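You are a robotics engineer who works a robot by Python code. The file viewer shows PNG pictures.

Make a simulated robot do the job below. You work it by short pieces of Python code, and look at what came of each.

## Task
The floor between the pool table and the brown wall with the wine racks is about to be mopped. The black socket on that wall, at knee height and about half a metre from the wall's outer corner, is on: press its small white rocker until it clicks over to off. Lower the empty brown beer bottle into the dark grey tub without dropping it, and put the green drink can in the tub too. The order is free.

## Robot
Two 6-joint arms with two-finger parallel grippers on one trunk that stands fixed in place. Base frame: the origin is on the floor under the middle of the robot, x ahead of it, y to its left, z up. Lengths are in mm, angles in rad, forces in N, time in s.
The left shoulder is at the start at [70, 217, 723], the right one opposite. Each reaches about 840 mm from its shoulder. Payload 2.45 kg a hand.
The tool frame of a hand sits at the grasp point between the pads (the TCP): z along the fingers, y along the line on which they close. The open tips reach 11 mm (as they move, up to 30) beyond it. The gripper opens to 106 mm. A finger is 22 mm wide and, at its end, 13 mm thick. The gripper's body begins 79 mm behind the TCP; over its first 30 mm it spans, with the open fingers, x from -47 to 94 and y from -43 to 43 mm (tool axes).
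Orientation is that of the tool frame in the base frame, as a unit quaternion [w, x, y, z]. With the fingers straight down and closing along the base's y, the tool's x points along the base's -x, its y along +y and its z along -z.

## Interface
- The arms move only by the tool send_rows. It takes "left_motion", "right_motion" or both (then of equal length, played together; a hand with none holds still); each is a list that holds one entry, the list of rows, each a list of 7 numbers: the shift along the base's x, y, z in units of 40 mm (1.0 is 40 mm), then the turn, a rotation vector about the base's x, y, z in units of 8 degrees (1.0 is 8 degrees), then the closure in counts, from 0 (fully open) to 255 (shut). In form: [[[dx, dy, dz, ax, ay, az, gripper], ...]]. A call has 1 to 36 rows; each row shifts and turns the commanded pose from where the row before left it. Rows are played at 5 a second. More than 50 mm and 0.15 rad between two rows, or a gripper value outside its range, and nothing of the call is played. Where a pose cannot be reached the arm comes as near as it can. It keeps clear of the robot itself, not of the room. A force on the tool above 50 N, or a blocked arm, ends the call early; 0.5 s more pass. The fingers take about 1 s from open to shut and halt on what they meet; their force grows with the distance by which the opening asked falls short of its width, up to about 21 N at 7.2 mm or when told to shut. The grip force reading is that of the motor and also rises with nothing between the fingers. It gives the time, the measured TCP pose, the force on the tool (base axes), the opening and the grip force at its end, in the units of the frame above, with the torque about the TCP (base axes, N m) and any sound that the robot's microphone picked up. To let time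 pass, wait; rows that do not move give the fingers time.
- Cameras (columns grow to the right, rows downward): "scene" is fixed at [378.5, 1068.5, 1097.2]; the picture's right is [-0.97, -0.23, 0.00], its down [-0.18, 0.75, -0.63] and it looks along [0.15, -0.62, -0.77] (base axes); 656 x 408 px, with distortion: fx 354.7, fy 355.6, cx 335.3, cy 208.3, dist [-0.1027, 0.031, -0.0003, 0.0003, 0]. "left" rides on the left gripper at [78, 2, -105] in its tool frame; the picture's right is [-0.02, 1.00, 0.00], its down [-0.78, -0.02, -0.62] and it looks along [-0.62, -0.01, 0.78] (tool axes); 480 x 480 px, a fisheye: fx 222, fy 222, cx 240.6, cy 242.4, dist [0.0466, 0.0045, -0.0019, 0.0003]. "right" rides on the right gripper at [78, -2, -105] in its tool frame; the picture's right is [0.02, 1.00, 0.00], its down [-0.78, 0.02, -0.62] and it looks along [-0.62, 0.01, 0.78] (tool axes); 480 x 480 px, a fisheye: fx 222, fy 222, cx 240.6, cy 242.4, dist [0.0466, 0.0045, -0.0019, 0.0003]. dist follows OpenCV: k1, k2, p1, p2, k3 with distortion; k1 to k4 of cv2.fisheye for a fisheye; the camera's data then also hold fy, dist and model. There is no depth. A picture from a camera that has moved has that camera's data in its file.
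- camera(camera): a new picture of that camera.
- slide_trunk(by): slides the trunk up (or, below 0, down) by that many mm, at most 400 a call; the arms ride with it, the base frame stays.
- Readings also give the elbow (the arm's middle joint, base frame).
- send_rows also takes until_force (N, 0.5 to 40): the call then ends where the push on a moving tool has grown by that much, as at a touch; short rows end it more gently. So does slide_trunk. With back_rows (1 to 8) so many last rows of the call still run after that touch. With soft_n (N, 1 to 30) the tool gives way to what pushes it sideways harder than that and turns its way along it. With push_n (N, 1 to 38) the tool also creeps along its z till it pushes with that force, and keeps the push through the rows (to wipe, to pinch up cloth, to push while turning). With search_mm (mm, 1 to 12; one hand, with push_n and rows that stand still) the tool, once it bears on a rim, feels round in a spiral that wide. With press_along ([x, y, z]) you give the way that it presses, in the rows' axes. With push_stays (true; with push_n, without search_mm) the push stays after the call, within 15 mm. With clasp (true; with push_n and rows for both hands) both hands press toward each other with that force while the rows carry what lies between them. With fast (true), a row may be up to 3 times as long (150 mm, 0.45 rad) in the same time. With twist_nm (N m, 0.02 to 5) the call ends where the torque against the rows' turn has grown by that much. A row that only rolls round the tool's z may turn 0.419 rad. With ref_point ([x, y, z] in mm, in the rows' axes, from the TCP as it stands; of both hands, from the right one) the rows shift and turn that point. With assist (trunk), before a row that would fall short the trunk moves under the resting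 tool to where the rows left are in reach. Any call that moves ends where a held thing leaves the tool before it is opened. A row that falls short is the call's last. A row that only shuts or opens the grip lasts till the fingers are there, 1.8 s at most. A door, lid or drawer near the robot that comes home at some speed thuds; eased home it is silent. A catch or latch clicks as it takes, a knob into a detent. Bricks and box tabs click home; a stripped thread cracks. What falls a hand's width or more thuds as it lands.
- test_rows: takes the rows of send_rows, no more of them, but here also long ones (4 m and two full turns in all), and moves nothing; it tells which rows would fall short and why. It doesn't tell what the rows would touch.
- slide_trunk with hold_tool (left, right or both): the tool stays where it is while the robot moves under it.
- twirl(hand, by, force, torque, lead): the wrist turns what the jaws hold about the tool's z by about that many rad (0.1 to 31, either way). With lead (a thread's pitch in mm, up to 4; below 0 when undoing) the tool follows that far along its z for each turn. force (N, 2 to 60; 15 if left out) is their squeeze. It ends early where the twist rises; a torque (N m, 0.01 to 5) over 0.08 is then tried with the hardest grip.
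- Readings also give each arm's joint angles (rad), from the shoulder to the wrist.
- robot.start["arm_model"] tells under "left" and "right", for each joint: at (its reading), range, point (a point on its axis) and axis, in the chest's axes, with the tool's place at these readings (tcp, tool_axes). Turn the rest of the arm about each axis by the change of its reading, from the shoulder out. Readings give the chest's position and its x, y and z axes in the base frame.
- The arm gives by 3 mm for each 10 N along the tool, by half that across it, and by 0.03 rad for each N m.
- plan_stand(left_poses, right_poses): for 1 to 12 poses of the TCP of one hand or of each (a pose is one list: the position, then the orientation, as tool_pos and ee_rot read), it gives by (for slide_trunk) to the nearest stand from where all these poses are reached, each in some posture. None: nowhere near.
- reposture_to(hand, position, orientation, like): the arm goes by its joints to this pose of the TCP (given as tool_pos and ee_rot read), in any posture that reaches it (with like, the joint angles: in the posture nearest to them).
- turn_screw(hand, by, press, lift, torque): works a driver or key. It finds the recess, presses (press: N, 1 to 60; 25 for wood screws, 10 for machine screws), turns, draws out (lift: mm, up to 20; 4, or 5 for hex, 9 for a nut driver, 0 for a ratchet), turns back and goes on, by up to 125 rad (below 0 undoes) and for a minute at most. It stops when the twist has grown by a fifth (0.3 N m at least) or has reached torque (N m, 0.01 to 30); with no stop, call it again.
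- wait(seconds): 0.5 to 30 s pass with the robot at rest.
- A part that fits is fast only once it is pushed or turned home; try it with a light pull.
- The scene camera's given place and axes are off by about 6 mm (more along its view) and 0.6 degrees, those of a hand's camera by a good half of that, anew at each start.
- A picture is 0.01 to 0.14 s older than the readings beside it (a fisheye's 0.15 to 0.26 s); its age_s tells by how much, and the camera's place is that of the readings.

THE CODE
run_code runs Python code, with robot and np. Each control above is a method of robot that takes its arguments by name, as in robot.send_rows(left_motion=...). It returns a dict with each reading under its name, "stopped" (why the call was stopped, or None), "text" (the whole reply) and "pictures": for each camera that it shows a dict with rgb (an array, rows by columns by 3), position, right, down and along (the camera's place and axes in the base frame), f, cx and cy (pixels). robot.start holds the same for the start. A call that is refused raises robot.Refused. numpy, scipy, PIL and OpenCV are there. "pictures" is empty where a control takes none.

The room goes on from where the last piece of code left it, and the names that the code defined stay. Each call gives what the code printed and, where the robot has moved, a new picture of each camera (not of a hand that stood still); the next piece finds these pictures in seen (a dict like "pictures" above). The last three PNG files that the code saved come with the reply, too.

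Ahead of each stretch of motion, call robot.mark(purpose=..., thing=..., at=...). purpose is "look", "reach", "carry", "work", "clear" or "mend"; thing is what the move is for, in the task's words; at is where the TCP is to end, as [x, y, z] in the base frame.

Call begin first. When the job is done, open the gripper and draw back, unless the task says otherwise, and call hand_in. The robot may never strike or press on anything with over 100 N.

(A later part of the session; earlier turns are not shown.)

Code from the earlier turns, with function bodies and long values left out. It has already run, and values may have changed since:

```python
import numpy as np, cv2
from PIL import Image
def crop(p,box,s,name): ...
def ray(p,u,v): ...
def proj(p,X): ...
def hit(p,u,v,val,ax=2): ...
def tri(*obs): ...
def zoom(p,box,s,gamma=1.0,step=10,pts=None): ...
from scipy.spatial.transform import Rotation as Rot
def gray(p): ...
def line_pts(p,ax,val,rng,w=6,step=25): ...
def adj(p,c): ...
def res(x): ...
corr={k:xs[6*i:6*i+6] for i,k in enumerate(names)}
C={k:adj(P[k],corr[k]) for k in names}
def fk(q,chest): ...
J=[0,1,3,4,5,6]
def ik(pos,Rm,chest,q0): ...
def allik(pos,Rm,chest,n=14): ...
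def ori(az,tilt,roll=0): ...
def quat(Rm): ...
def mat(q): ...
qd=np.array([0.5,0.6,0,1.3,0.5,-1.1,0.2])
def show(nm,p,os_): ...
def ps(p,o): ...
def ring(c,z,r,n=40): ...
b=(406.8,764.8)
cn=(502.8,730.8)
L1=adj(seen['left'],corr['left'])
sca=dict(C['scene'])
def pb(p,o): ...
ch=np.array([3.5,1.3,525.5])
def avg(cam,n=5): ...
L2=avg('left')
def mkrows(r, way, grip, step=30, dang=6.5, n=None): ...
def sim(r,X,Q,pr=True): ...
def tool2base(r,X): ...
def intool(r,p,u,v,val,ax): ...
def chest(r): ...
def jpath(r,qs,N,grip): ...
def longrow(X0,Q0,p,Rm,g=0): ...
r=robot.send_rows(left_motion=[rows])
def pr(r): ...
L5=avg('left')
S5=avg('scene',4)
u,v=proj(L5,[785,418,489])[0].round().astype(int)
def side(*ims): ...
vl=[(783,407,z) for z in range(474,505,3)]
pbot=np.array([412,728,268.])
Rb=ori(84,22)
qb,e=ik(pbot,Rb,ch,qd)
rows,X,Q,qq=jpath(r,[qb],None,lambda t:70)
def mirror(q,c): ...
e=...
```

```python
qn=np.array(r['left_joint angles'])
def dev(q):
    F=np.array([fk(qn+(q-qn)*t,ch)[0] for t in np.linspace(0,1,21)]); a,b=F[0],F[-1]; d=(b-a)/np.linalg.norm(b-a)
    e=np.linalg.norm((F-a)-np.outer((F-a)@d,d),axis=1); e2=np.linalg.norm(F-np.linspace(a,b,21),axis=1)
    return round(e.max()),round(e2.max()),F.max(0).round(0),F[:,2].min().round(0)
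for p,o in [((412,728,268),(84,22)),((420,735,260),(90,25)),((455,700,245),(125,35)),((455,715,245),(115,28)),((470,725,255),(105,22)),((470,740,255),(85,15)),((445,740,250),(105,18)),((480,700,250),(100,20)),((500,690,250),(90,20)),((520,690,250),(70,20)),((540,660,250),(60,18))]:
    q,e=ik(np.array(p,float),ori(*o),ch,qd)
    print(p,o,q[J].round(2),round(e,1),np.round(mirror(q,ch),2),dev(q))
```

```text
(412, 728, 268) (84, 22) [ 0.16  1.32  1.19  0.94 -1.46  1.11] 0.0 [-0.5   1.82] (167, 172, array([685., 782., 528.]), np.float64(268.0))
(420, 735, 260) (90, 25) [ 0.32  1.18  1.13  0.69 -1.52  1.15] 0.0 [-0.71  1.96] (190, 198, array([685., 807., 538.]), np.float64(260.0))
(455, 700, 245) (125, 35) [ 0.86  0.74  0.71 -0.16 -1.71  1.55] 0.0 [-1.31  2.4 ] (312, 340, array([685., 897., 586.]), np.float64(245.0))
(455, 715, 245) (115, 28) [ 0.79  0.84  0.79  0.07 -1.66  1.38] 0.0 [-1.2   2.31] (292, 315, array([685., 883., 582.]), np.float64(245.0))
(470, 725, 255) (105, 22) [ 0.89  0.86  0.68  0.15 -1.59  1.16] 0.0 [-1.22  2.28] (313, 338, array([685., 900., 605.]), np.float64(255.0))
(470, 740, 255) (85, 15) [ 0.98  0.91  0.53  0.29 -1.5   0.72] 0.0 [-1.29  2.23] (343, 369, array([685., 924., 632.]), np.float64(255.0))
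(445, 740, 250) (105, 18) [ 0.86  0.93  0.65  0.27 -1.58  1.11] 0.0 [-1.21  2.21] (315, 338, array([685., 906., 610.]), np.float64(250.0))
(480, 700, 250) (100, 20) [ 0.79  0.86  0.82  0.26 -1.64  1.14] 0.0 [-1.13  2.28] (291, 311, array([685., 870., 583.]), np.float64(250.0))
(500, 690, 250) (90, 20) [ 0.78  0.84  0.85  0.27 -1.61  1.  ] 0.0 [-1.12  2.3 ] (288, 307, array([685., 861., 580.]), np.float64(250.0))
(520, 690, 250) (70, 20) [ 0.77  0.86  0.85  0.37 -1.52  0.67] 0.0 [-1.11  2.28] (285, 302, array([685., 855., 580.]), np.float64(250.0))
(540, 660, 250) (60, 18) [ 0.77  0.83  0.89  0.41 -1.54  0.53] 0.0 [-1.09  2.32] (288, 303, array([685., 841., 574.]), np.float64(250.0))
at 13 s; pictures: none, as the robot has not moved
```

```python
pbot=np.array([412,728,272.]); Rb=ori(84,22)
qb,e=ik(pbot,Rb,ch,qd); print(qb,e)
sol=allik(pbot,Rb,ch,30)
for q in sol: print(q[J].round(2),dev(q))
assert all(dev(q)[3]>255 and dev(q)[2][0]<720 for q in sol)
robot.mark(purpose='reach',thing='empty brown beer bottle',at=pbot.tolist())
try:
    r=robot.reposture_to(hand='left',position=pbot.tolist(),orientation=[float(a) for a in quat(Rb)],like=[float(a) for a in qb]); pr(r)
except robot.Refused as e: print('refused',e)
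```

```text
[ 0.163  1.325  0.     1.196  0.941 -1.463  1.109] 1.0313645121077435e-11
[ 0.16  1.33  1.2   0.94 -1.46  1.11] (167, 171, array([685., 782., 528.]), np.float64(272.0))
[-0.49  1.82  1.2   1.59 -1.05  1.24] (107, 107, array([685., 737., 515.]), np.float64(272.0))
clock: 17.5
left_tool_pos: [411.3, 726.6, 271.4]
left_ee_rot: [0.141, -0.657, 0.73, 0.127]
left_ft_force: [0.3, -0.4, 0.7]
left_wrist_torque: [0.02, 0.01, -0.04]
left_width: 76.8
left_gripper_force: 0.1
left_joint angles: [0.166, 1.326, 0.0, 1.197, 0.941, -1.461, 1.112]
left_elbow: [111.9, 502.3, 461.4]
trunk travel left (down, up): [-1.0, 939.0]
chest position: [1.1, 0.3, 528.4]
at 17 s; pictures: scene, left
```

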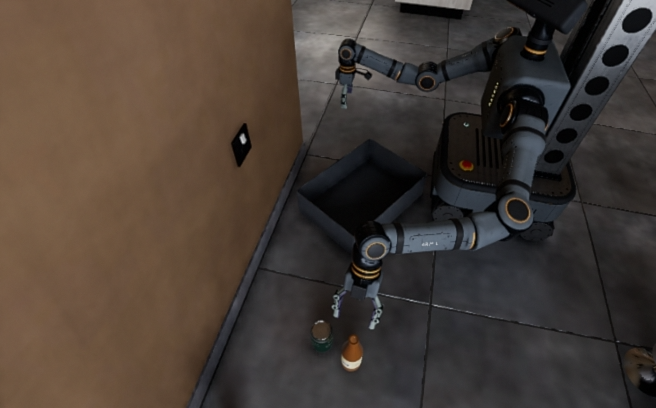

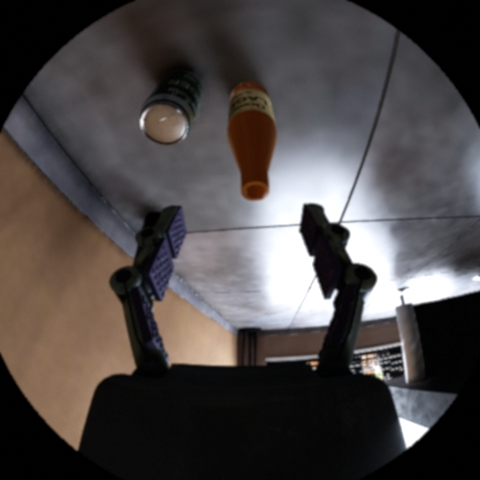

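```python
L6=avg('left',3)
M_=np.vstack([ring(b,0,29),ring(b,110,29),ring(b,205,13,20),ring(cn,0,30),ring(cn,112,27)])
zoom(L6,(125,50,295,215),7,0.7,pts=M_).save('a.png')
print('bot',tri((L6,255,189.5),(C['scene'],352.8,338.5),(L1,370.8,139.6),(C['left'],341.3,125)))
print('can',tri((L6,164,123.5),(C['scene'],320.6,330),(L1,338.7,163.5),(C['left'],319,146)))
```

```text
bot (array([406.2, 764.5, 202.8]), [0.9, 1.4, 0.9, 1.1])
can (array([502.4, 731. , 112.3]), [0.8, 0.7, 0.4, 0.3])
at 17 s; pictures: a.png
```

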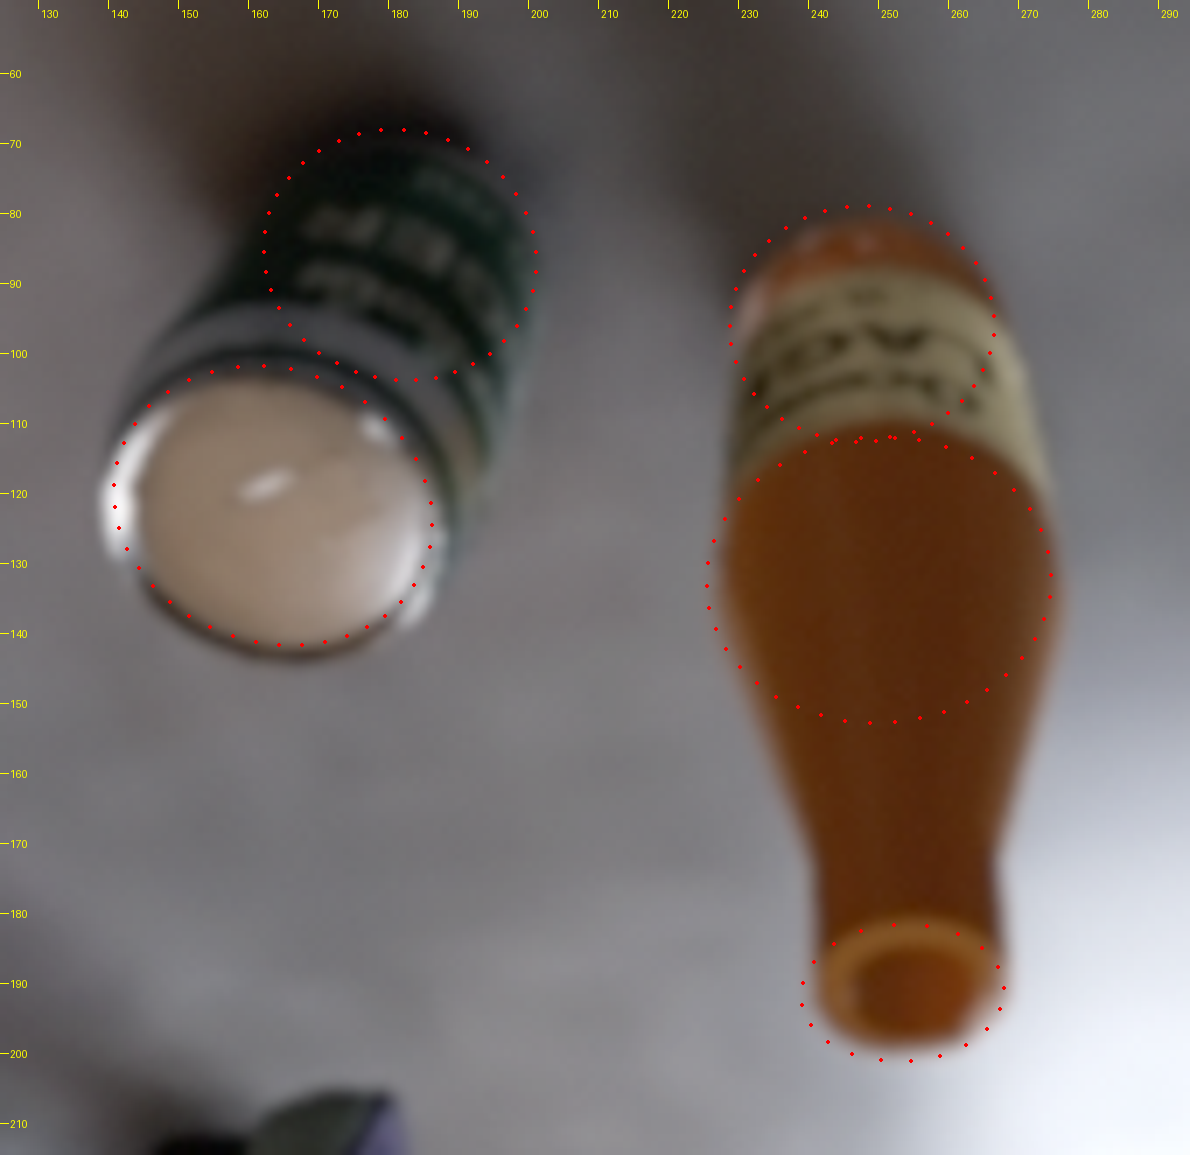

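```python
tc=np.array([492,150.]); tu=np.array([.517,.856]); tv=np.array([.856,-.517])
def chain(r,way,g=0):
    X0=np.array(r['left_tool_pos']); Q0=Rot.from_matrix(mat(r['left_ee_rot'])); rows=[]
    for p,Rm in way:
        rows.append(longrow(X0,Q0,p,Rm,g)); X0=np.array(p,float); Q0=Rot.from_matrix(Rm)
    return rows
def T(way): return robot.test_rows(left_motion=[chain(r,way)])['text'][:190]
print(T([((406,761,199),ori(84,22)),((420,735,270),ori(84,22)),((480,590,340),ori(70,22)),((540,400,350),ori(30,22))]))
for tl in (25,30,35,40,45): print('can',tl,T([((500,727,92),ori(55,tl))]))
for uv in [(120,60),(120,-50),(40,60),(-60,50)]:
  xy=tc+uv[0]*tu+uv[1]*tv
  for az in (-60,-30,0):
    print(uv,xy.round(0),az,T([((540,420,350),ori(20,22)),((*xy,340),ori(az,22)),((*xy,200),ori(az,22))]))
```

```text
left hand would fall short: row 4 (row 4: joint 5 at its end (1 is at the shoulder); short by 11.0 mm and 0.035 rad; another posture of the arm reaches the last pose; with assist the robot l
can 25 every row is in reach
can 30 every row is in reach
can 35 every row is in reach
can 40 every row is in reach
can 45 every row is in reach
(120, 60) [605. 222.] -60 left hand would fall short: row 1, 2 (row 1: the arm can't take that pose from this posture; short by 283.0 mm and 0.925 rad; another posture of the arm reaches the last pose; with assist th
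(120, 60) [605. 222.] -30 left hand would fall short: row 1, 2, 3 (row 1: the arm can't take that pose from this posture; short by 283.0 mm and 0.925 rad; another posture of the arm reaches the last pose; with assist
(120, 60) [605. 222.] 0 left hand would fall short: row 1, 2, 3 (row 1: the arm can't take that pose from this posture; short by 283.0 mm and 0.925 rad; the last pose is in reach with the trunk moved by 50.0 mm; wi
(120, -50) [511. 279.] -60 left hand would fall short: row 1, 2 (row 1: the arm can't take that pose from this posture; short by 283.0 mm and 0.925 rad; another posture of the arm reaches the last pose; with assist th
(120, -50) [511. 279.] -30 left hand would fall short: row 1 (row 1: the arm can't take that pose from this posture; short by 283.0 mm and 0.925 rad; another posture of the arm reaches the last pose; with assist the r
(120, -50) [511. 279.] 0 left hand would fall short: row 1, 2, 3 (row 1: the arm can't take that pose from this posture; short by 283.0 mm and 0.925 rad; another posture of the arm reaches the last pose; with assist
(40, 60) [564. 153.] -60 left hand would fall short: row 1, 2, 3 (row 1: the arm can't take that pose from this posture; short by 283.0 mm and 0.925 rad; the last pose is in reach with the trunk moved by 50.0 mm; wi
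(40, 60) [564. 153.] -30 left hand would fall short: row 1, 2, 3 (row 1: the arm can't take that pose from this posture; short by 283.0 mm and 0.925 rad; the last pose is in reach with the trunk moved by 50.0 mm; wi
(40, 60) [564. 153.] 0 left hand would fall short: row 1, 2, 3 (row 1: the arm can't take that pose from this posture; short by 283.0 mm and 0.925 rad; the last pose is in reach with the trunk moved by 200.0 mm; w
(-60, 50) [504.  73.] -60 left hand would fall short: row 1, 2, 3 (row 1: the arm can't take that pose from this posture; short by 283.0 mm and 0.925 rad; the last pose is in reach with the trunk moved by 250.0 mm; w
(-60, 50) [504.  73.] -30 left hand would fall short: row 1, 2, 3 (row 1: the arm can't take that pose from this posture; short by 283.0 mm and 0.925 rad; no clear posture reaches the last pose from here; with assist
(-60, 50) [504.  73.] 0 left hand would fall short: row 1, 2, 3 (row 1: the arm can't take that pose from this posture; short by 283.0 mm and 0.925 rad; no clear posture reaches the last pose from here; with assist
at 17 s; pictures: scene
```

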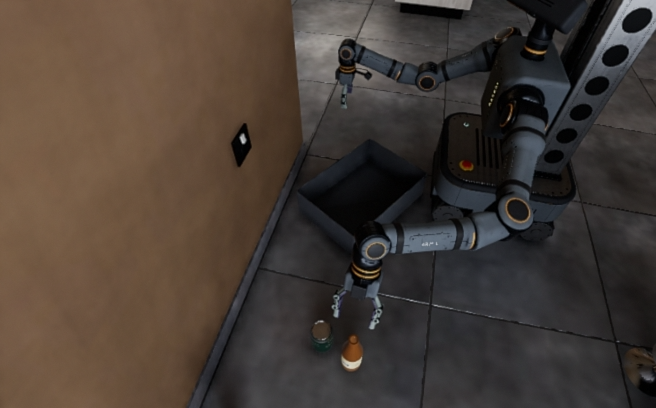

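```python
chu=ch+[0,0,170]
for uv in [(20,60),(-15,60),(-50,55)]:
  xy=tc+uv[0]*tu+uv[1]*tv
  for az in (-45,-25,0):
    q,e=ik(np.r_[xy,203],ori(az,26),chu,qd); q2,e2=ik(np.r_[xy,360],ori(az,26),chu,qd)
    print(uv,xy.round(0),az,q[J].round(2),q2[J].round(2),round(e+e2,1),pb((*xy,203),(az,26)),pb((*xy,360),(az,26)))
for uv in [(120,-45),(115,0)]:
  xy=tc+uv[0]*tu+uv[1]*tv
  for az in (25,45):
    q,e=ik(np.r_[xy,95],ori(az,33),chu,qd); print(uv,xy.round(0),az,q[J].round(2),round(e,1),pb((*xy,95),(az,33)))
```

```text
(20, 60) [554. 136.] -45 [ 0.21 -0.04  1.41  0.29 -1.3  -0.82] [ 0.31 -0.05  1.77  0.27 -1.75 -0.69] 0.0 100.0 100.0
(20, 60) [554. 136.] -25 [ 0.14 -0.12  1.48  0.08 -1.22 -0.46] [ 0.25 -0.17  1.84  0.02 -1.68 -0.42] 0.0 100.0 200.0
(20, 60) [554. 136.] 0 [ 0.12 -0.23  1.49 -0.24 -1.16  0.02] [ 0.22 -0.35  1.85 -0.34 -1.6  -0.1 ] 0.0 300.0 None
(-15, 60) [536. 106.] -45 [ 0.15 -0.12  1.48  0.2  -1.31 -0.81] [ 0.25 -0.18  1.84  0.14 -1.76 -0.72] 0.0 100.0 300.0
(-15, 60) [536. 106.] -25 [ 0.08 -0.21  1.54 -0.02 -1.22 -0.46] [ 0.19 -0.33  1.9  -0.13 -1.67 -0.48] 0.0 300.0 400.0
(-15, 60) [536. 106.] 0 [ 0.06 -0.34  1.54 -0.34 -1.14  0.01] [ 0.19 -0.4   1.88 -0.33 -1.62 -0.12] 16.6 None None
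(-50, 55) [513.  79.] -45 [ 0.07 -0.22  1.55  0.11 -1.31 -0.82] [ 0.18 -0.33  1.91 -0.01 -1.77 -0.78] 0.0 300.0 400.0
(-50, 55) [513.  79.] -25 [ 0.01 -0.32  1.6  -0.11 -1.2  -0.48] [ 0.13 -0.4   1.94 -0.16 -1.68 -0.52] 12.9 None None
(-50, 55) [513.  79.] 0 [-0.01 -0.4   1.58 -0.37 -1.13 -0.02] [ 0.16 -0.4   1.91 -0.25 -1.66 -0.12] 49.2 None None
(120, -45) [516. 276.] 25 [ 0.02  0.02  1.25 -0.31 -0.77  0.61] 0.0 100.0
(120, -45) [516. 276.] 45 [ 0.11 -0.05  1.14 -0.58 -0.91  1.06] 0.0 100.0
(115, 0) [551. 248.] 25 [ 0.16 -0.04  1.09 -0.4  -0.75  0.66] 0.0 100.0
(115, 0) [551. 248.] 45 [ 0.26 -0.1   0.94 -0.66 -0.89  1.14] 0.0 100.0
at 17 s; pictures: scene
```

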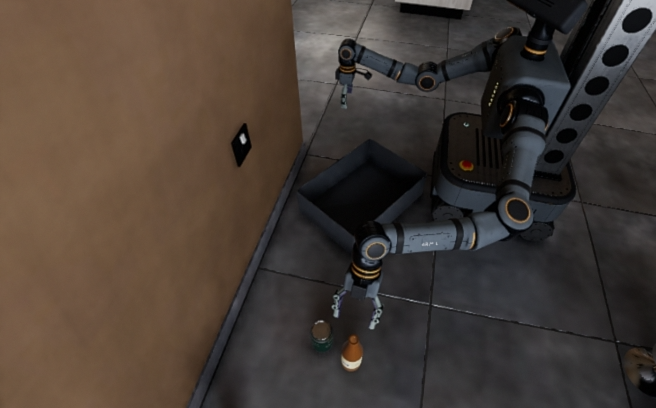

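```python
Rg=ori(78,26); pg=np.array([406.2,764.8,189.5])-10*Rg[:,2]
rows,X,Q=mkrows(r,[(pg-28*Rg[:,2],Rg),(pg,Rg)],lambda t:70+40*t,step=18); sim(r,X,Q)
print(robot.test_rows(left_motion=[rows])['text'])
robot.mark(purpose='reach',thing='empty brown beer bottle',at=pg.tolist())
r=robot.send_rows(left_motion=[rows]); pr(r)
L7=avg('left',2)
b=(406.2,764.8)
zoom(L7,(160,90,330,300),5,0.7,pts=np.vstack([ring(b,203,12.3),ring(b,180,12.3)])).save('a.png')
```

```text
[411. 727. 271.] [ 0.14  1.34  1.21  0.96 -1.45  1.12] 0.0 [111. 507. 463.]
[410. 729. 267.] [ 0.1   1.36  1.21  0.98 -1.42  1.12] 0.0 [108. 508. 467.]
[407. 733. 257.] [ 0.03  1.38  1.21  1.02 -1.35  1.13] 0.0 [103. 510. 472.]
[404. 740. 242.] [-0.04  1.4   1.2   1.04 -1.27  1.11] 0.0 [ 99. 511. 474.]
[403. 747. 228.] [-0.05  1.37  1.19  1.01 -1.22  1.09] 0.0 [ 98. 509. 467.]
[403. 753. 213.] [ 0.02  1.3   1.14  0.93 -1.22  1.03] 0.0 [103. 504. 447.]
[404. 758. 203.] [ 0.08  1.24  1.09  0.86 -1.23  0.99] 0.0 [109. 499. 433.]
[405. 761. 198.] [ 0.11  1.21  1.06  0.83 -1.23  0.96] 0.0 [113. 496. 427.]
every row is in reach
clock: 19.6
left_tool_pos: [406.1, 761.4, 198.6]
left_ee_rot: [0.173, -0.612, 0.758, 0.143]
left_ft_force: [0.3, -1.0, -1.1]
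left_wrist_torque: [0.05, 0.01, 0.01]
left_width: 59.2
left_gripper_force: 0.1
left_joint angles: [0.138, 1.203, 0.0, 1.052, 0.815, -1.232, 0.953]
left_elbow: [114.7, 493.4, 426.8]
left joints allow a turn about the tool's z of: [3.84, -1.92]
trunk travel left (down, up): [-1.0, 939.0]
chest position: [1.0, 0.3, 528.4]
at 20 s; pictures: scene, left, a.png
```

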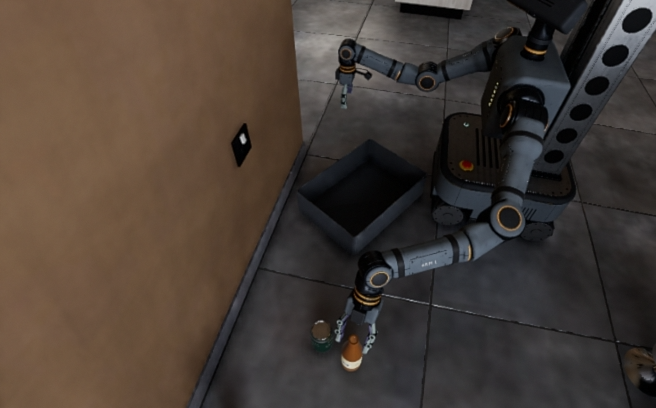

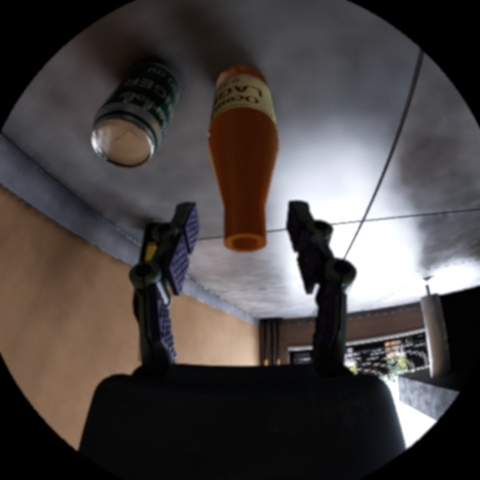

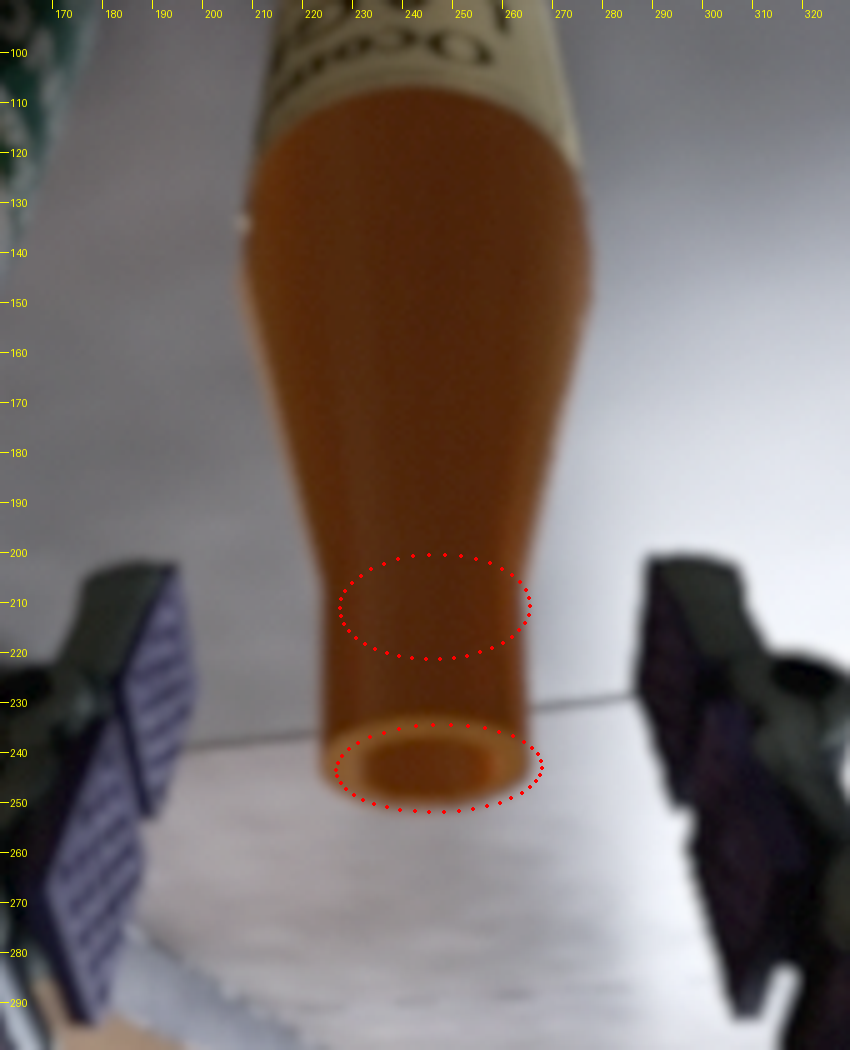

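```python
d=Rg[:,1]*1.0/40
rows=[[float(d[0]),float(d[1]),0,0,0,0,150],[0,0,0,0,0,0,180],[0,0,0,0,0,0,205],[0,0,0,0,0,0,255]]
r=robot.send_rows(left_motion=[rows]); pr(r)
```

```text
clock: 21.2
left_tool_pos: [405.8, 761.3, 200.1]
left_ee_rot: [0.177, -0.613, 0.757, 0.141]
left_ft_force: [0.5, -0.1, 0.5]
left_mean force: [0.1, 0.27, 0.11]
left_wrist_torque: [0.01, -0.05, -0.02]
left_width: 28.0
left_gripper_force: 20.1
left_joint angles: [0.115, 1.216, 0.0, 1.059, 0.836, -1.22, 0.962]
left_elbow: [113.2, 494.6, 430.4]
left joints allow a turn about the tool's z of: [3.84, -1.92]
trunk travel left (down, up): [-1.0, 939.0]
chest position: [1.1, 0.3, 528.4]
at 21 s; pictures: scene, left
```

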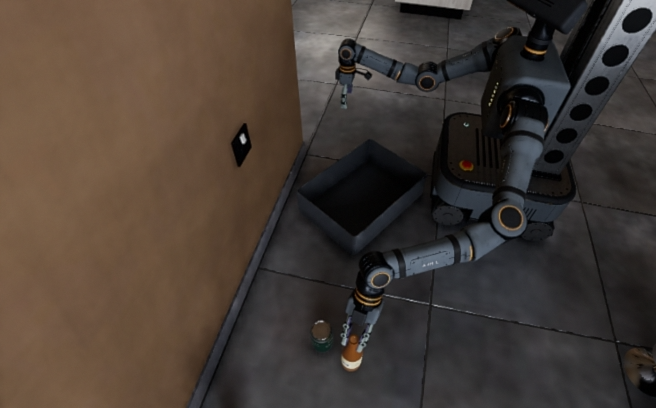

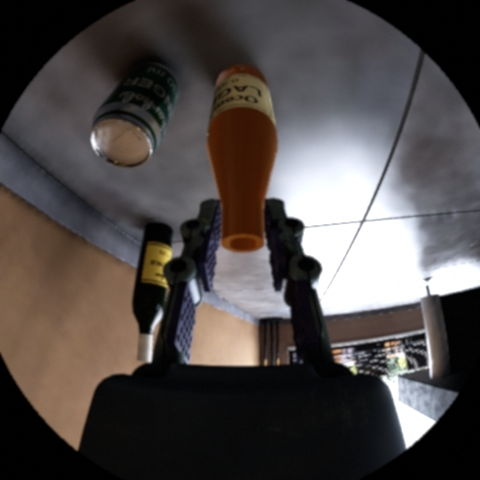

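```python
L8=adj(seen['left'],corr['left']); rg=r
robot.mark(purpose='carry',thing='empty brown beer bottle',at=[406,761,370])
r=robot.slide_trunk(by=170); pr(r)
L9=avg('left',2)
side(zoom(L8,(180,50,305,300),4,0.6),zoom(L9,(180,50,305,300),4,0.6)).save('a.png')
```

```text
clock: 23.7
left_tool_pos: [406.4, 761.0, 366.8]
left_ee_rot: [0.175, -0.613, 0.757, 0.142]
left_ft_force: [-0.5, -0.6, -2.2]
left_wrist_torque: [-0.01, -0.01, 0.02]
left_width: 28.0
left_gripper_force: 19.5
left_joint angles: [0.119, 1.211, 0.0, 1.056, 0.831, -1.22, 0.96]
left_elbow: [110.8, 495.6, 597.6]
trunk travel left (down, up): [-171.0, 769.0]
chest position: [3.4, 1.4, 697.3]
at 24 s; pictures: scene, right, left, a.png
```

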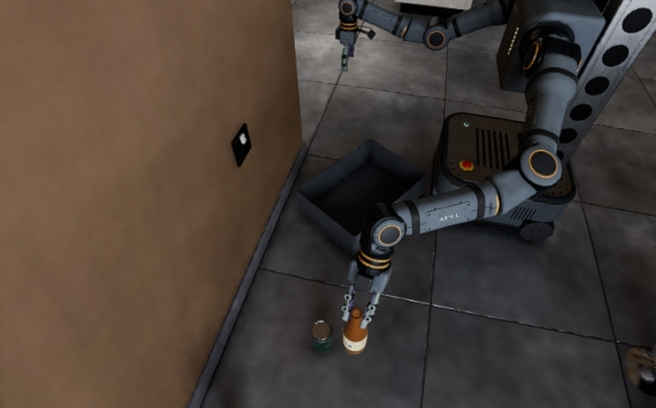

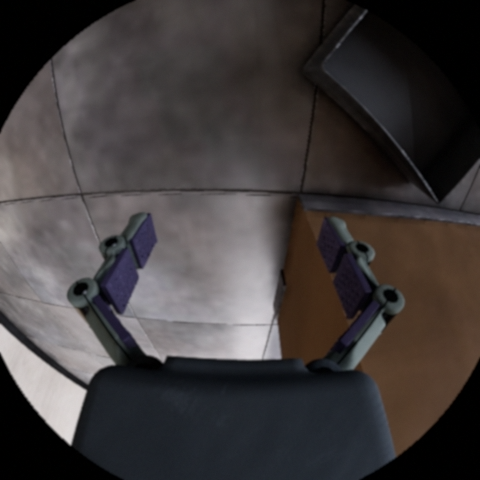

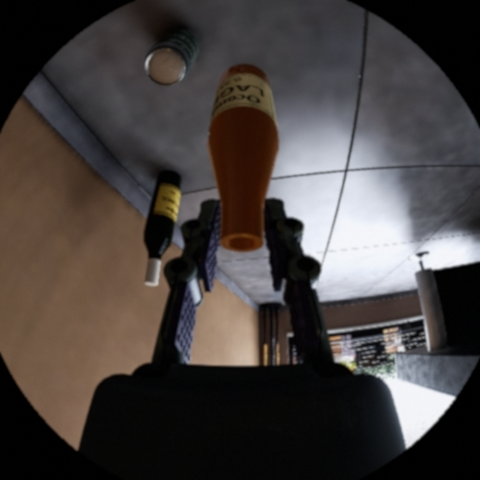

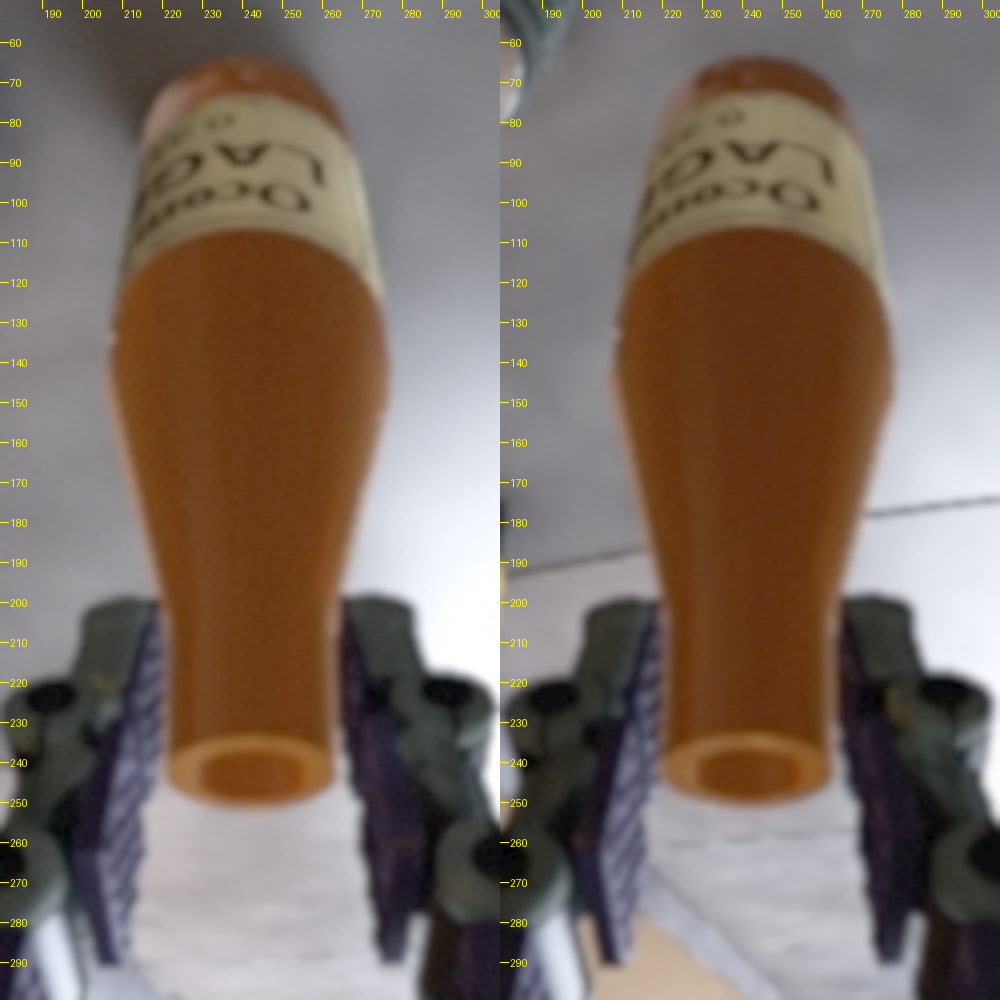

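```python
Rn=mat(r['left_ee_rot'])
def yaw(a,Rm): return Rot.from_euler('z',a,degrees=True).as_matrix()@Rm
way=[((475,590,364),yaw(48-78,Rn)),((525,380,360),yaw(5-78,Rn)),((540,220,335),yaw(-35-78,Rn)),((538,125,270),yaw(-56-78,Rn)),((537,110,222),yaw(-60-78,Rn))]
rows,X,Q=mkrows(r,way,255,step=28,dang=5.5); sim(r,X,Q); print(len(rows))
print(robot.test_rows(left_motion=[rows+[[0,0,-.7,0,0,0,255]]])['text'])
print((np.array([539,106])-tc)@tu,(np.array([539,106])-tc)@tv)
```

```text
[406. 761. 367.] [ 0.09  1.22  1.07  0.84 -1.22  0.97] 0.0 [113. 498. 597.]
[410. 753. 367.] [ 0.06  1.23  1.11  0.86 -1.21  0.99] 0.0 [110. 500. 600.]
[418. 736. 366.] [ 0.    1.26  1.18  0.9  -1.2   1.01] 0.0 [104. 502. 605.]
[430. 710. 366.] [-0.07  1.29  1.28  0.94 -1.17  1.03] 0.0 [ 98. 505. 613.]
[441. 685. 366.] [-0.12  1.32  1.36  0.95 -1.15  1.04] 0.0 [ 95. 507. 619.]
[451. 659. 365.] [-0.14  1.33  1.44  0.96 -1.14  1.04] 0.0 [ 93. 508. 621.]
[461. 634. 365.] [-0.15  1.32  1.51  0.94 -1.15  1.03] 0.0 [ 92. 507. 619.]
[469. 608. 364.] [-0.15  1.3   1.57  0.92 -1.16  1.  ] 0.0 [ 92. 506. 613.]
[478. 582. 364.] [-0.14  1.27  1.63  0.89 -1.17  0.96] 0.0 [ 91. 503. 605.]
[485. 555. 363.] [-0.12  1.23  1.68  0.87 -1.19  0.9 ] 0.0 [ 92. 499. 594.]
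[493. 528. 363.] [-0.09  1.17  1.73  0.84 -1.22  0.83] 0.0 [ 93. 493. 578.]
[500. 501. 363.] [-0.06  1.1   1.77  0.8  -1.26  0.75] 0.0 [ 96. 484. 560.]
[507. 473. 362.] [-0.03  1.03  1.81  0.76 -1.3   0.66] 0.0 [100. 473. 541.]
[513. 446. 362.] [ 0.    0.95  1.84  0.73 -1.34  0.56] 0.0 [105. 460. 522.]
[519. 420. 361.] [ 0.03  0.87  1.86  0.69 -1.38  0.46] 0.0 [110. 446. 504.]
[523. 395. 361.] [ 0.06  0.79  1.88  0.67 -1.42  0.36] 0.0 [116. 430. 488.]
[526. 371. 360.] [ 0.08  0.72  1.89  0.64 -1.45  0.26] 0.0 [121. 414. 474.]
[529. 348. 358.] [ 0.1   0.65  1.9   0.62 -1.48  0.15] 0.0 [127. 398. 462.]
[532. 326. 356.] [ 0.11  0.57  1.9   0.6  -1.51  0.05] 0.0 [133. 381. 451.]
[535. 305. 353.] [ 0.13  0.5   1.89  0.58 -1.53 -0.06] 0.0 [138. 363. 442.]
[537. 284. 350.] [ 0.15  0.44  1.88  0.56 -1.55 -0.17] 0.0 [144. 345. 433.]
[538. 263. 345.] [ 0.17  0.37  1.87  0.54 -1.58 -0.27] 0.0 [149. 326. 427.]
[540. 242. 341.] [ 0.18  0.3   1.85  0.51 -1.6  -0.38] 0.0 [154. 307. 421.]
[540. 220. 335.] [ 0.19  0.23  1.83  0.48 -1.62 -0.49] 0.0 [159. 287. 417.]
[540. 196. 326.] [ 0.2   0.15  1.8   0.44 -1.63 -0.59] 0.0 [162. 264. 413.]
[539. 169. 311.] [ 0.2   0.07  1.76  0.38 -1.62 -0.7 ] 0.0 [163. 239. 411.]
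[539. 145. 293.] [ 0.2  -0.    1.7   0.34 -1.6  -0.81] 0.0 [163. 218. 410.]
[538. 127. 274.] [ 0.21 -0.04  1.63  0.33 -1.57 -0.91] 0.0 [165. 206. 411.]
[538. 117. 250.] [ 0.21 -0.07  1.56  0.32 -1.52 -0.98] 0.0 [165. 199. 411.]
[537. 112. 232.] [ 0.21 -0.07  1.5   0.32 -1.47 -1.02] 0.0 [165. 197. 412.]
[537. 110. 222.] [ 0.21 -0.07  1.46  0.32 -1.45 -1.04] 0.0 [166. 197. 412.]
30
every row is in reach
-13.365 62.98
at 24 s; pictures: scene
```

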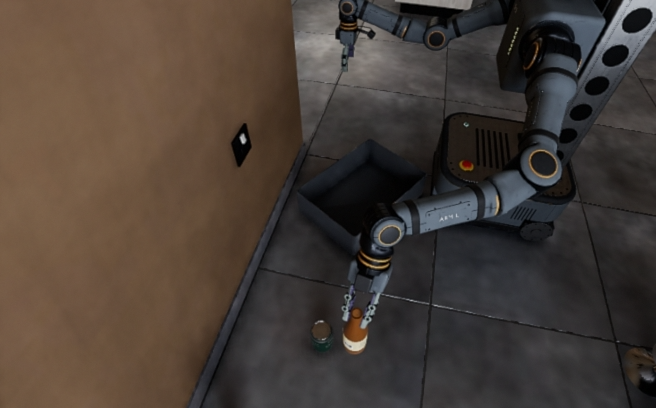

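```python
way[-2]=((532,116,270),way[-2][1]); way[-1]=((530,100,222),way[-1][1])
rows,X,Q=mkrows(r,way,255,step=28,dang=5.5)
t_=robot.test_rows(left_motion=[rows+[[0,0,-.7,0,0,0,255]]])['text']; print(t_); assert t_.startswith('every')
robot.mark(purpose='carry',thing='empty brown beer bottle',at=[530,100,204])
r=robot.send_rows(left_motion=[rows]); pr(r)
L10=avg('left',2)
side(zoom(L9,(180,50,305,300),4,0.6),zoom(L10,(180,50,305,300),4,0.6)).save('a.png')
zoom(avg('scene',2),(285,100,445,265),6,0.55).save('b.png')
```

```text
every row is in reach
clock: 31.1
left_tool_pos: [529.0, 99.6, 226.6]
left_ee_rot: [0.194, 0.485, 0.845, -0.114]
left_ft_force: [0.3, 0.1, -1.2]
left_wrist_torque: [0.01, 0.0, -0.01]
left_width: 27.5
left_gripper_force: 19.1
left_joint angles: [0.195, -0.093, 0.0, 1.494, 0.3, -1.456, -1.033]
left_elbow: [156.7, 187.3, 413.4]
left joints allow a turn about the tool's z of: [1.92, -4.014]
trunk travel left (down, up): [-171.0, 769.0]
chest position: [2.9, -0.4, 698.4]
at 31 s; pictures: scene, left, a.png, b.png
```

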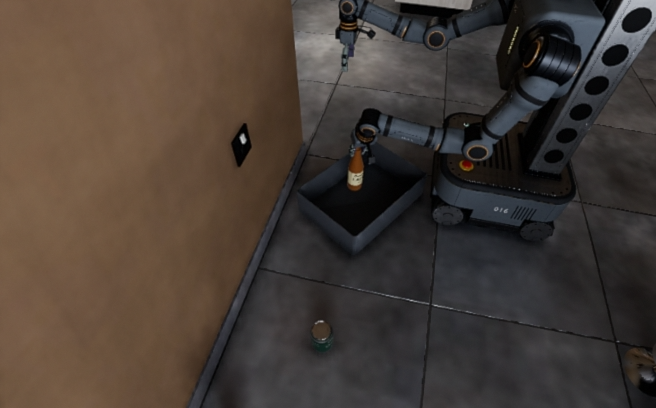

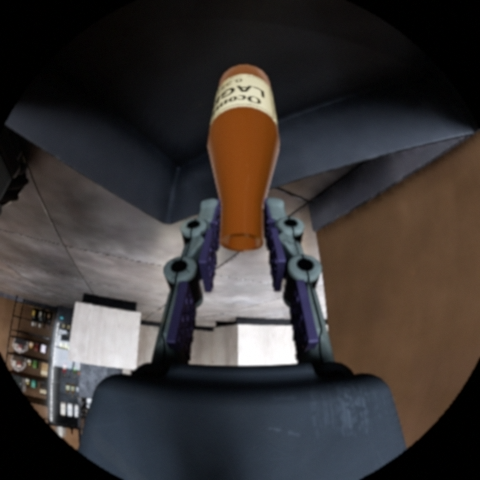

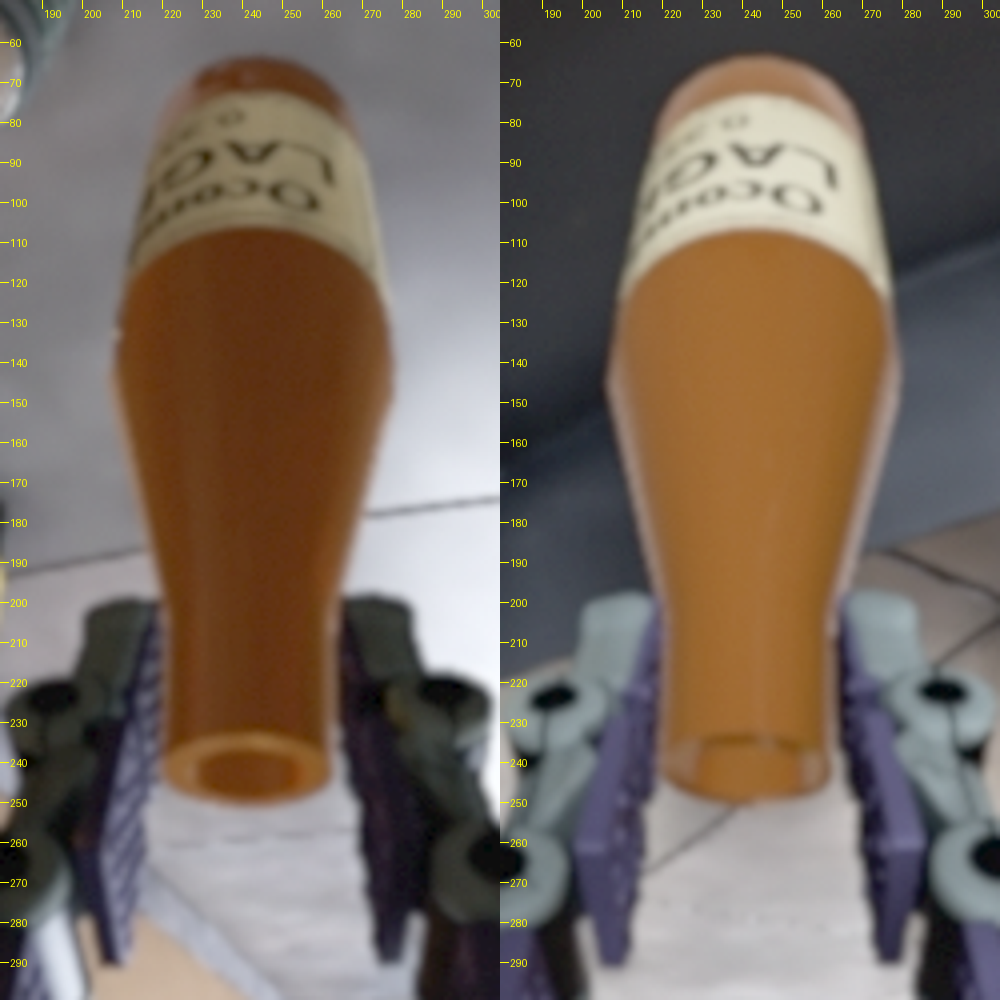

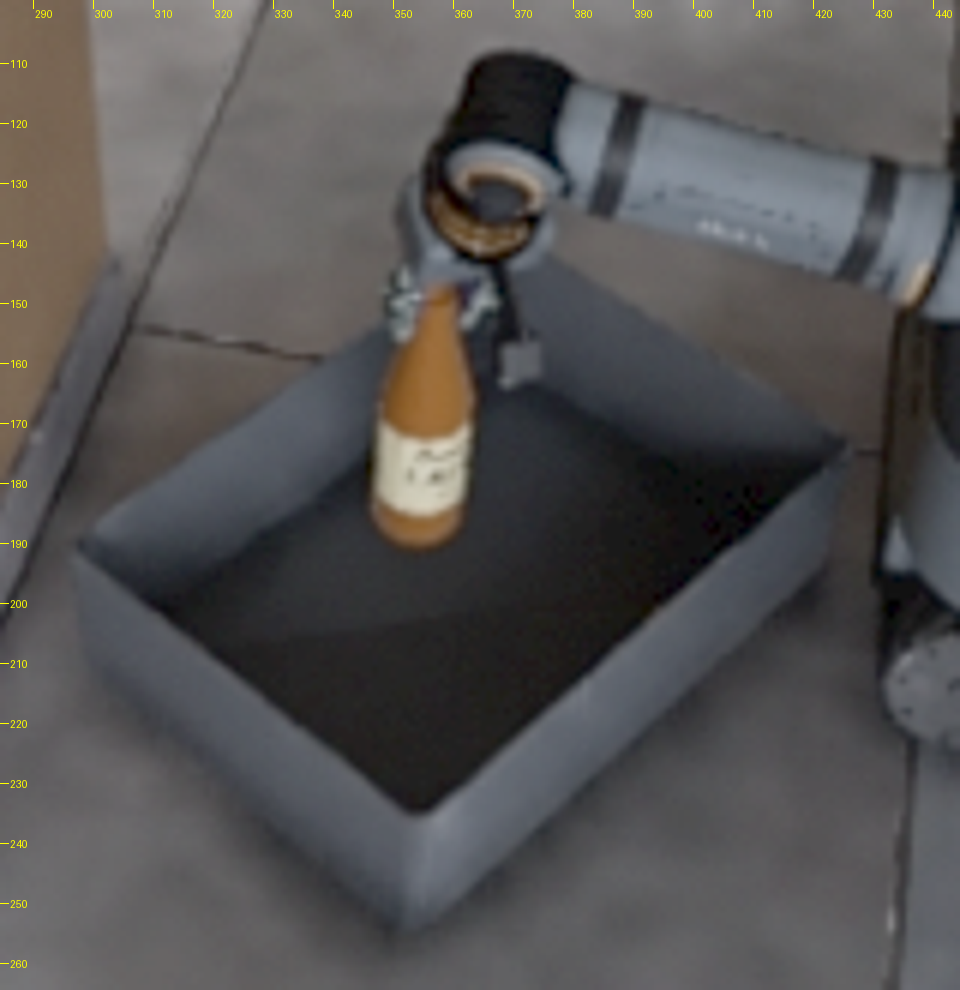

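```python
rows=[[0,0,-4/40,0,0,0,255]]*3+[[0,0,-1.6/40,0,0,0,255]]*12
r=robot.send_rows(left_motion=[rows],until_force=3); pr(r)
r2=robot.wait(seconds=0.5); print(r2['left_ft_force'],r2.get('left_mean force'),r2['left_tool_pos'])
```

```text
clock: 33.7
left_tool_pos: [528.7, 102.4, 205.0]
left_ee_rot: [0.194, 0.485, 0.845, -0.114]
left_ft_force: [0.7, 0.0, -1.8]
left_wrist_torque: [0.05, 0.01, 0.02]
left_width: 27.5
left_gripper_force: 19.6
left_joint angles: [0.195, -0.089, 0.0, 1.431, 0.305, -1.396, -1.052]
left_elbow: [154.6, 190.2, 413.6]
left joints allow a turn about the tool's z of: [1.92, -4.014]
trunk travel left (down, up): [-171.0, 769.0]
chest position: [2.8, -0.4, 698.3]
stopped in row 11 (left hand): the force on the tool changed by as much as was asked; the commanded pose now lies on the row's line, as far along as the tool got
[0.1, 0.3, -2.1] [0.15, -0.15, -2.29] [528.7, 102.3, 205.1]
at 34 s; pictures: scene, left
```

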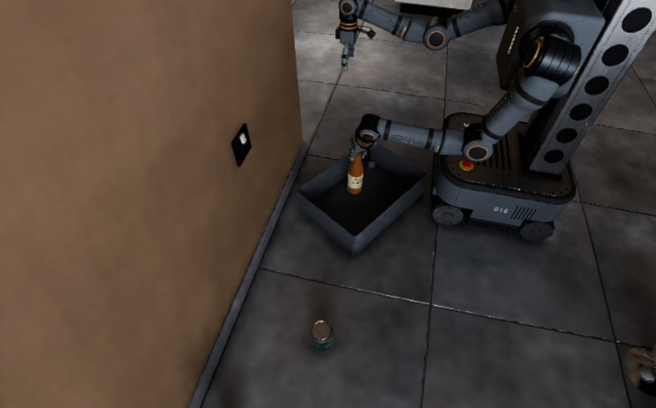

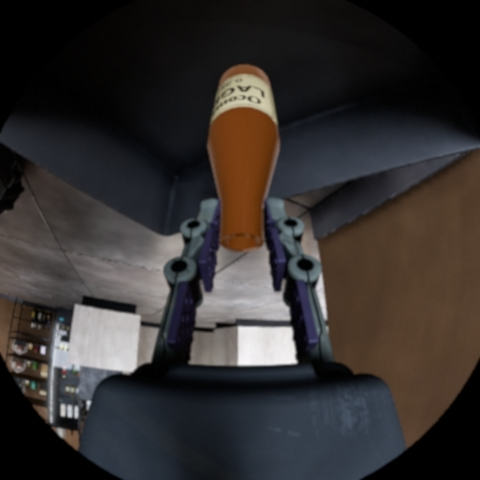

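```python
r=robot.send_rows(left_motion=[[[0,0,-0.6/40,0,0,0,255]]*2+[[0,0,0,0,0,0,255]]*3]); pr(r)
```

```text
clock: 35.3
left_tool_pos: [529.0, 101.3, 204.3]
left_ee_rot: [0.193, 0.484, 0.846, -0.115]
left_ft_force: [-0.1, -0.3, 0.5]
left_mean force: [0.17, -0.12, -0.33]
left_wrist_torque: [-0.06, 0.06, 0.02]
left_width: 27.5
left_gripper_force: 19.9
left_joint angles: [0.199, -0.086, 0.0, 1.428, 0.312, -1.396, -1.052]
left_elbow: [153.7, 194.9, 414.2]
left joints allow a turn about the tool's z of: [1.92, -4.014]
trunk travel left (down, up): [-171.0, 769.0]
chest position: [2.7, -0.4, 698.5]
at 35 s; pictures: scene
```

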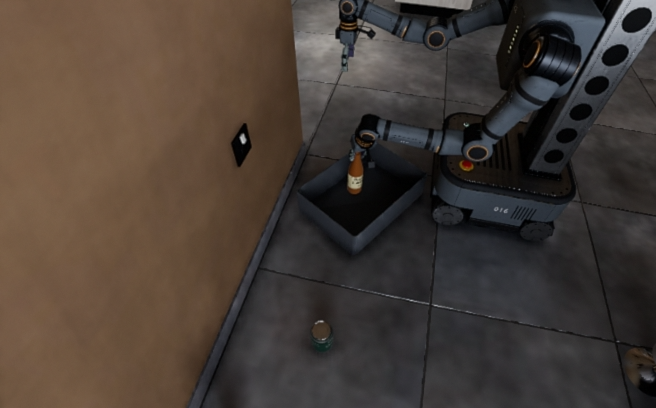

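```python
Rn=mat(r['left_ee_rot']); p0=np.array(r['left_tool_pos'])
way=[(p0-45*Rn[:,2],Rn),((520,190,295),ori(-42,27))]
rows,X,Q=mkrows(r,way,lambda t:90-60*t,step=28); sim(r,X,Q)
rows=[[0,0,0,0,0,0,g] for g in (170,135,100,90)]+rows
t_=robot.test_rows(left_motion=[rows])['text']; print(t_); assert t_.startswith('every')
robot.mark(purpose='clear',thing='empty brown beer bottle',at=[520,190,295])
r=robot.send_rows(left_motion=[rows]); pr(r)
Rc=ori(55,33)
way=[((520,380,325),ori(0,29)),((500,560,335),ori(35,32)),((476,692,335),Rc)]
rows,X,Q=mkrows(r,way,0,step=40); sim(r,X,Q); print(robot.test_rows(left_motion=[rows])['text'])
```

```text
[529. 101. 204.] [ 0.19 -0.09  1.43  0.31 -1.4  -1.05] 0.0 [159. 191. 411.]
[526. 104. 213.] [ 0.18 -0.09  1.47  0.31 -1.43 -1.04] 0.0 [156. 192. 410.]
[522. 110. 230.] [ 0.16 -0.07  1.54  0.32 -1.48 -1.03] 0.0 [152. 195. 409.]
[519. 123. 250.] [ 0.15 -0.04  1.62  0.35 -1.54 -0.98] 0.0 [149. 205. 408.]
[519. 140. 268.] [ 0.13  0.    1.7   0.37 -1.55 -0.87] 0.0 [143. 217. 406.]
[520. 163. 283.] [ 0.12  0.07  1.77  0.4  -1.56 -0.76] 0.0 [138. 237. 406.]
[520. 180. 292.] [ 0.11  0.12  1.8   0.44 -1.55 -0.68] 0.0 [135. 254. 406.]
[520. 190. 295.] [ 0.1   0.16  1.81  0.46 -1.54 -0.65] 0.0 [133. 263. 408.]
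every row is in reach
clock: 39.2
left_tool_pos: [521.6, 190.2, 295.3]
left_ee_rot: [0.217, 0.352, 0.907, -0.082]
left_ft_force: [-0.7, -0.3, 0.2]
left_wrist_torque: [0.02, -0.01, 0.0]
left_width: 93.7
left_gripper_force: 0.2
left_joint angles: [0.113, 0.155, 0.0, 1.803, 0.456, -1.539, -0.658]
left_elbow: [134.9, 261.0, 407.8]
left joints allow a turn about the tool's z of: [2.269, -3.665]
trunk travel left (down, up): [-171.0, 769.0]
chest position: [2.6, -0.2, 698.5]
[522. 190. 295.] [ 0.11  0.15  1.8   0.46 -1.54 -0.65] 0.0 [136. 263. 408.]
[522. 199. 297.] [ 0.1   0.18  1.82  0.47 -1.53 -0.61] 0.0 [133. 271. 409.]
[522. 216. 301.] [ 0.09  0.24  1.84  0.49 -1.51 -0.53] 0.0 [128. 287. 411.]
[521. 243. 306.] [ 0.06  0.32  1.86  0.53 -1.47 -0.4 ] 0.0 [122. 312. 417.]
[521. 270. 311.] [ 0.04  0.42  1.87  0.57 -1.43 -0.28] 0.0 [115. 337. 426.]
[521. 298. 315.] [ 0.02  0.51  1.88  0.6  -1.38 -0.15] 0.0 [109. 362. 438.]
[521. 326. 319.] [ 0.    0.6   1.88  0.63 -1.33 -0.02] 0.0 [103. 386. 452.]
[520. 355. 323.] [-0.02  0.69  1.87  0.66 -1.28  0.1 ] 0.0 [ 99. 407. 467.]
[520. 385. 325.] [-0.04  0.77  1.85  0.68 -1.24  0.22] 0.0 [ 95. 425. 483.]
[518. 415. 328.] [-0.06  0.85  1.83  0.69 -1.19  0.34] 0.0 [ 91. 441. 500.]
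[516. 446. 330.] [-0.08  0.93  1.8   0.7  -1.15  0.46] 0.0 [ 88. 456. 517.]
[512. 477. 332.] [-0.11  1.    1.77  0.71 -1.11  0.57] 0.0 [ 86. 468. 535.]
[507. 510. 334.] [-0.13  1.07  1.72  0.72 -1.08  0.68] 0.0 [ 84. 478. 550.]
[502. 543. 335.] [-0.14  1.11  1.67  0.73 -1.05  0.76] 0.0 [ 85. 484. 562.]
[497. 578. 335.] [-0.12  1.13  1.59  0.73 -1.04  0.81] 0.0 [ 87. 486. 567.]
[491. 615. 335.] [-0.1   1.14  1.5   0.73 -1.04  0.83] 0.0 [ 91. 487. 569.]
[484. 653. 335.] [-0.04  1.12  1.39  0.72 -1.04  0.84] 0.0 [ 97. 486. 567.]
[479. 679. 335.] [ 0.01  1.11  1.31  0.71 -1.04  0.82] 0.0 [104. 483. 564.]
[476. 692. 335.] [ 0.04  1.1   1.26  0.7  -1.04  0.81] 0.0 [108. 482. 562.]
every row is in reach
at 39 s; pictures: scene, left
```

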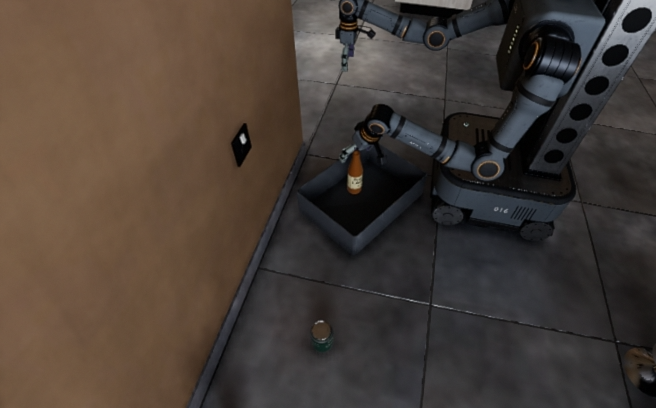

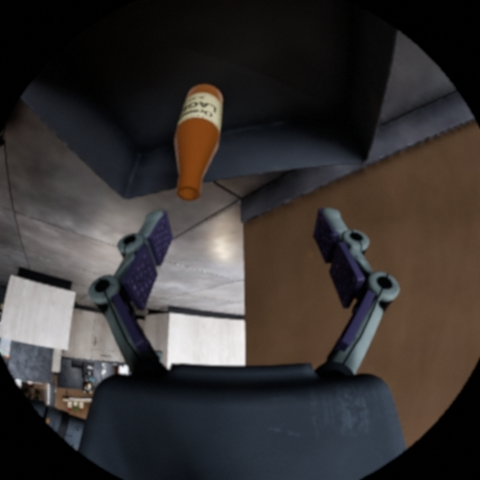

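```python
way=[((520,380,308),ori(0,29)),((500,560,312),ori(35,32)),((478,696,312),Rc)]
rows,X,Q=mkrows(r,way,20,step=40)
t_=robot.test_rows(left_motion=[rows])['text']; print(t_); assert t_.startswith('every')
robot.mark(purpose='reach',thing='green drink can',at=[501,729,80])
r=robot.send_rows(left_motion=[rows]); pr(r); assert not r['stopped']
r=robot.slide_trunk(by=-170); pr(r)
L11=avg('left',2); cn=(502.4,731)
zoom(L11,(140,90,350,300),5,0.7,pts=np.vstack([ring(cn,112.5,27),ring(cn,5,30),ring(cn,95,30)])).save('a.png')
```

```text
every row is in reach
clock: 43.3
left_tool_pos: [476.9, 697.5, 309.6]
left_ee_rot: [0.253, -0.444, 0.849, 0.133]
left_ft_force: [-0.3, 0.0, -0.5]
left_wrist_torque: [-0.02, -0.04, -0.03]
left_width: 97.6
left_gripper_force: 0.0
left_joint angles: [0.103, 1.016, 0.0, 1.169, 0.628, -1.004, 0.757]
left_elbow: [116.3, 468.3, 545.6]
left joints allow a turn about the tool's z of: [3.665, -2.269]
trunk travel left (down, up): [-171.0, 769.0]
chest position: [3.0, 0.3, 696.8]
clock: 45.8
left_tool_pos: [477.4, 697.7, 140.7]
left_ee_rot: [0.253, -0.444, 0.849, 0.134]
left_ft_force: [0.6, 0.0, 0.1]
left_wrist_torque: [0.01, -0.01, -0.01]
left_width: 97.6
left_gripper_force: 0.0
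left_joint angles: [0.106, 1.014, 0.0, 1.169, 0.623, -1.005, 0.757]
left_elbow: [116.8, 468.2, 375.8]
trunk travel left (down, up): [-1.0, 939.0]
chest position: [2.5, 0.2, 528.4]
at 46 s; pictures: scene, right, left, a.png
```

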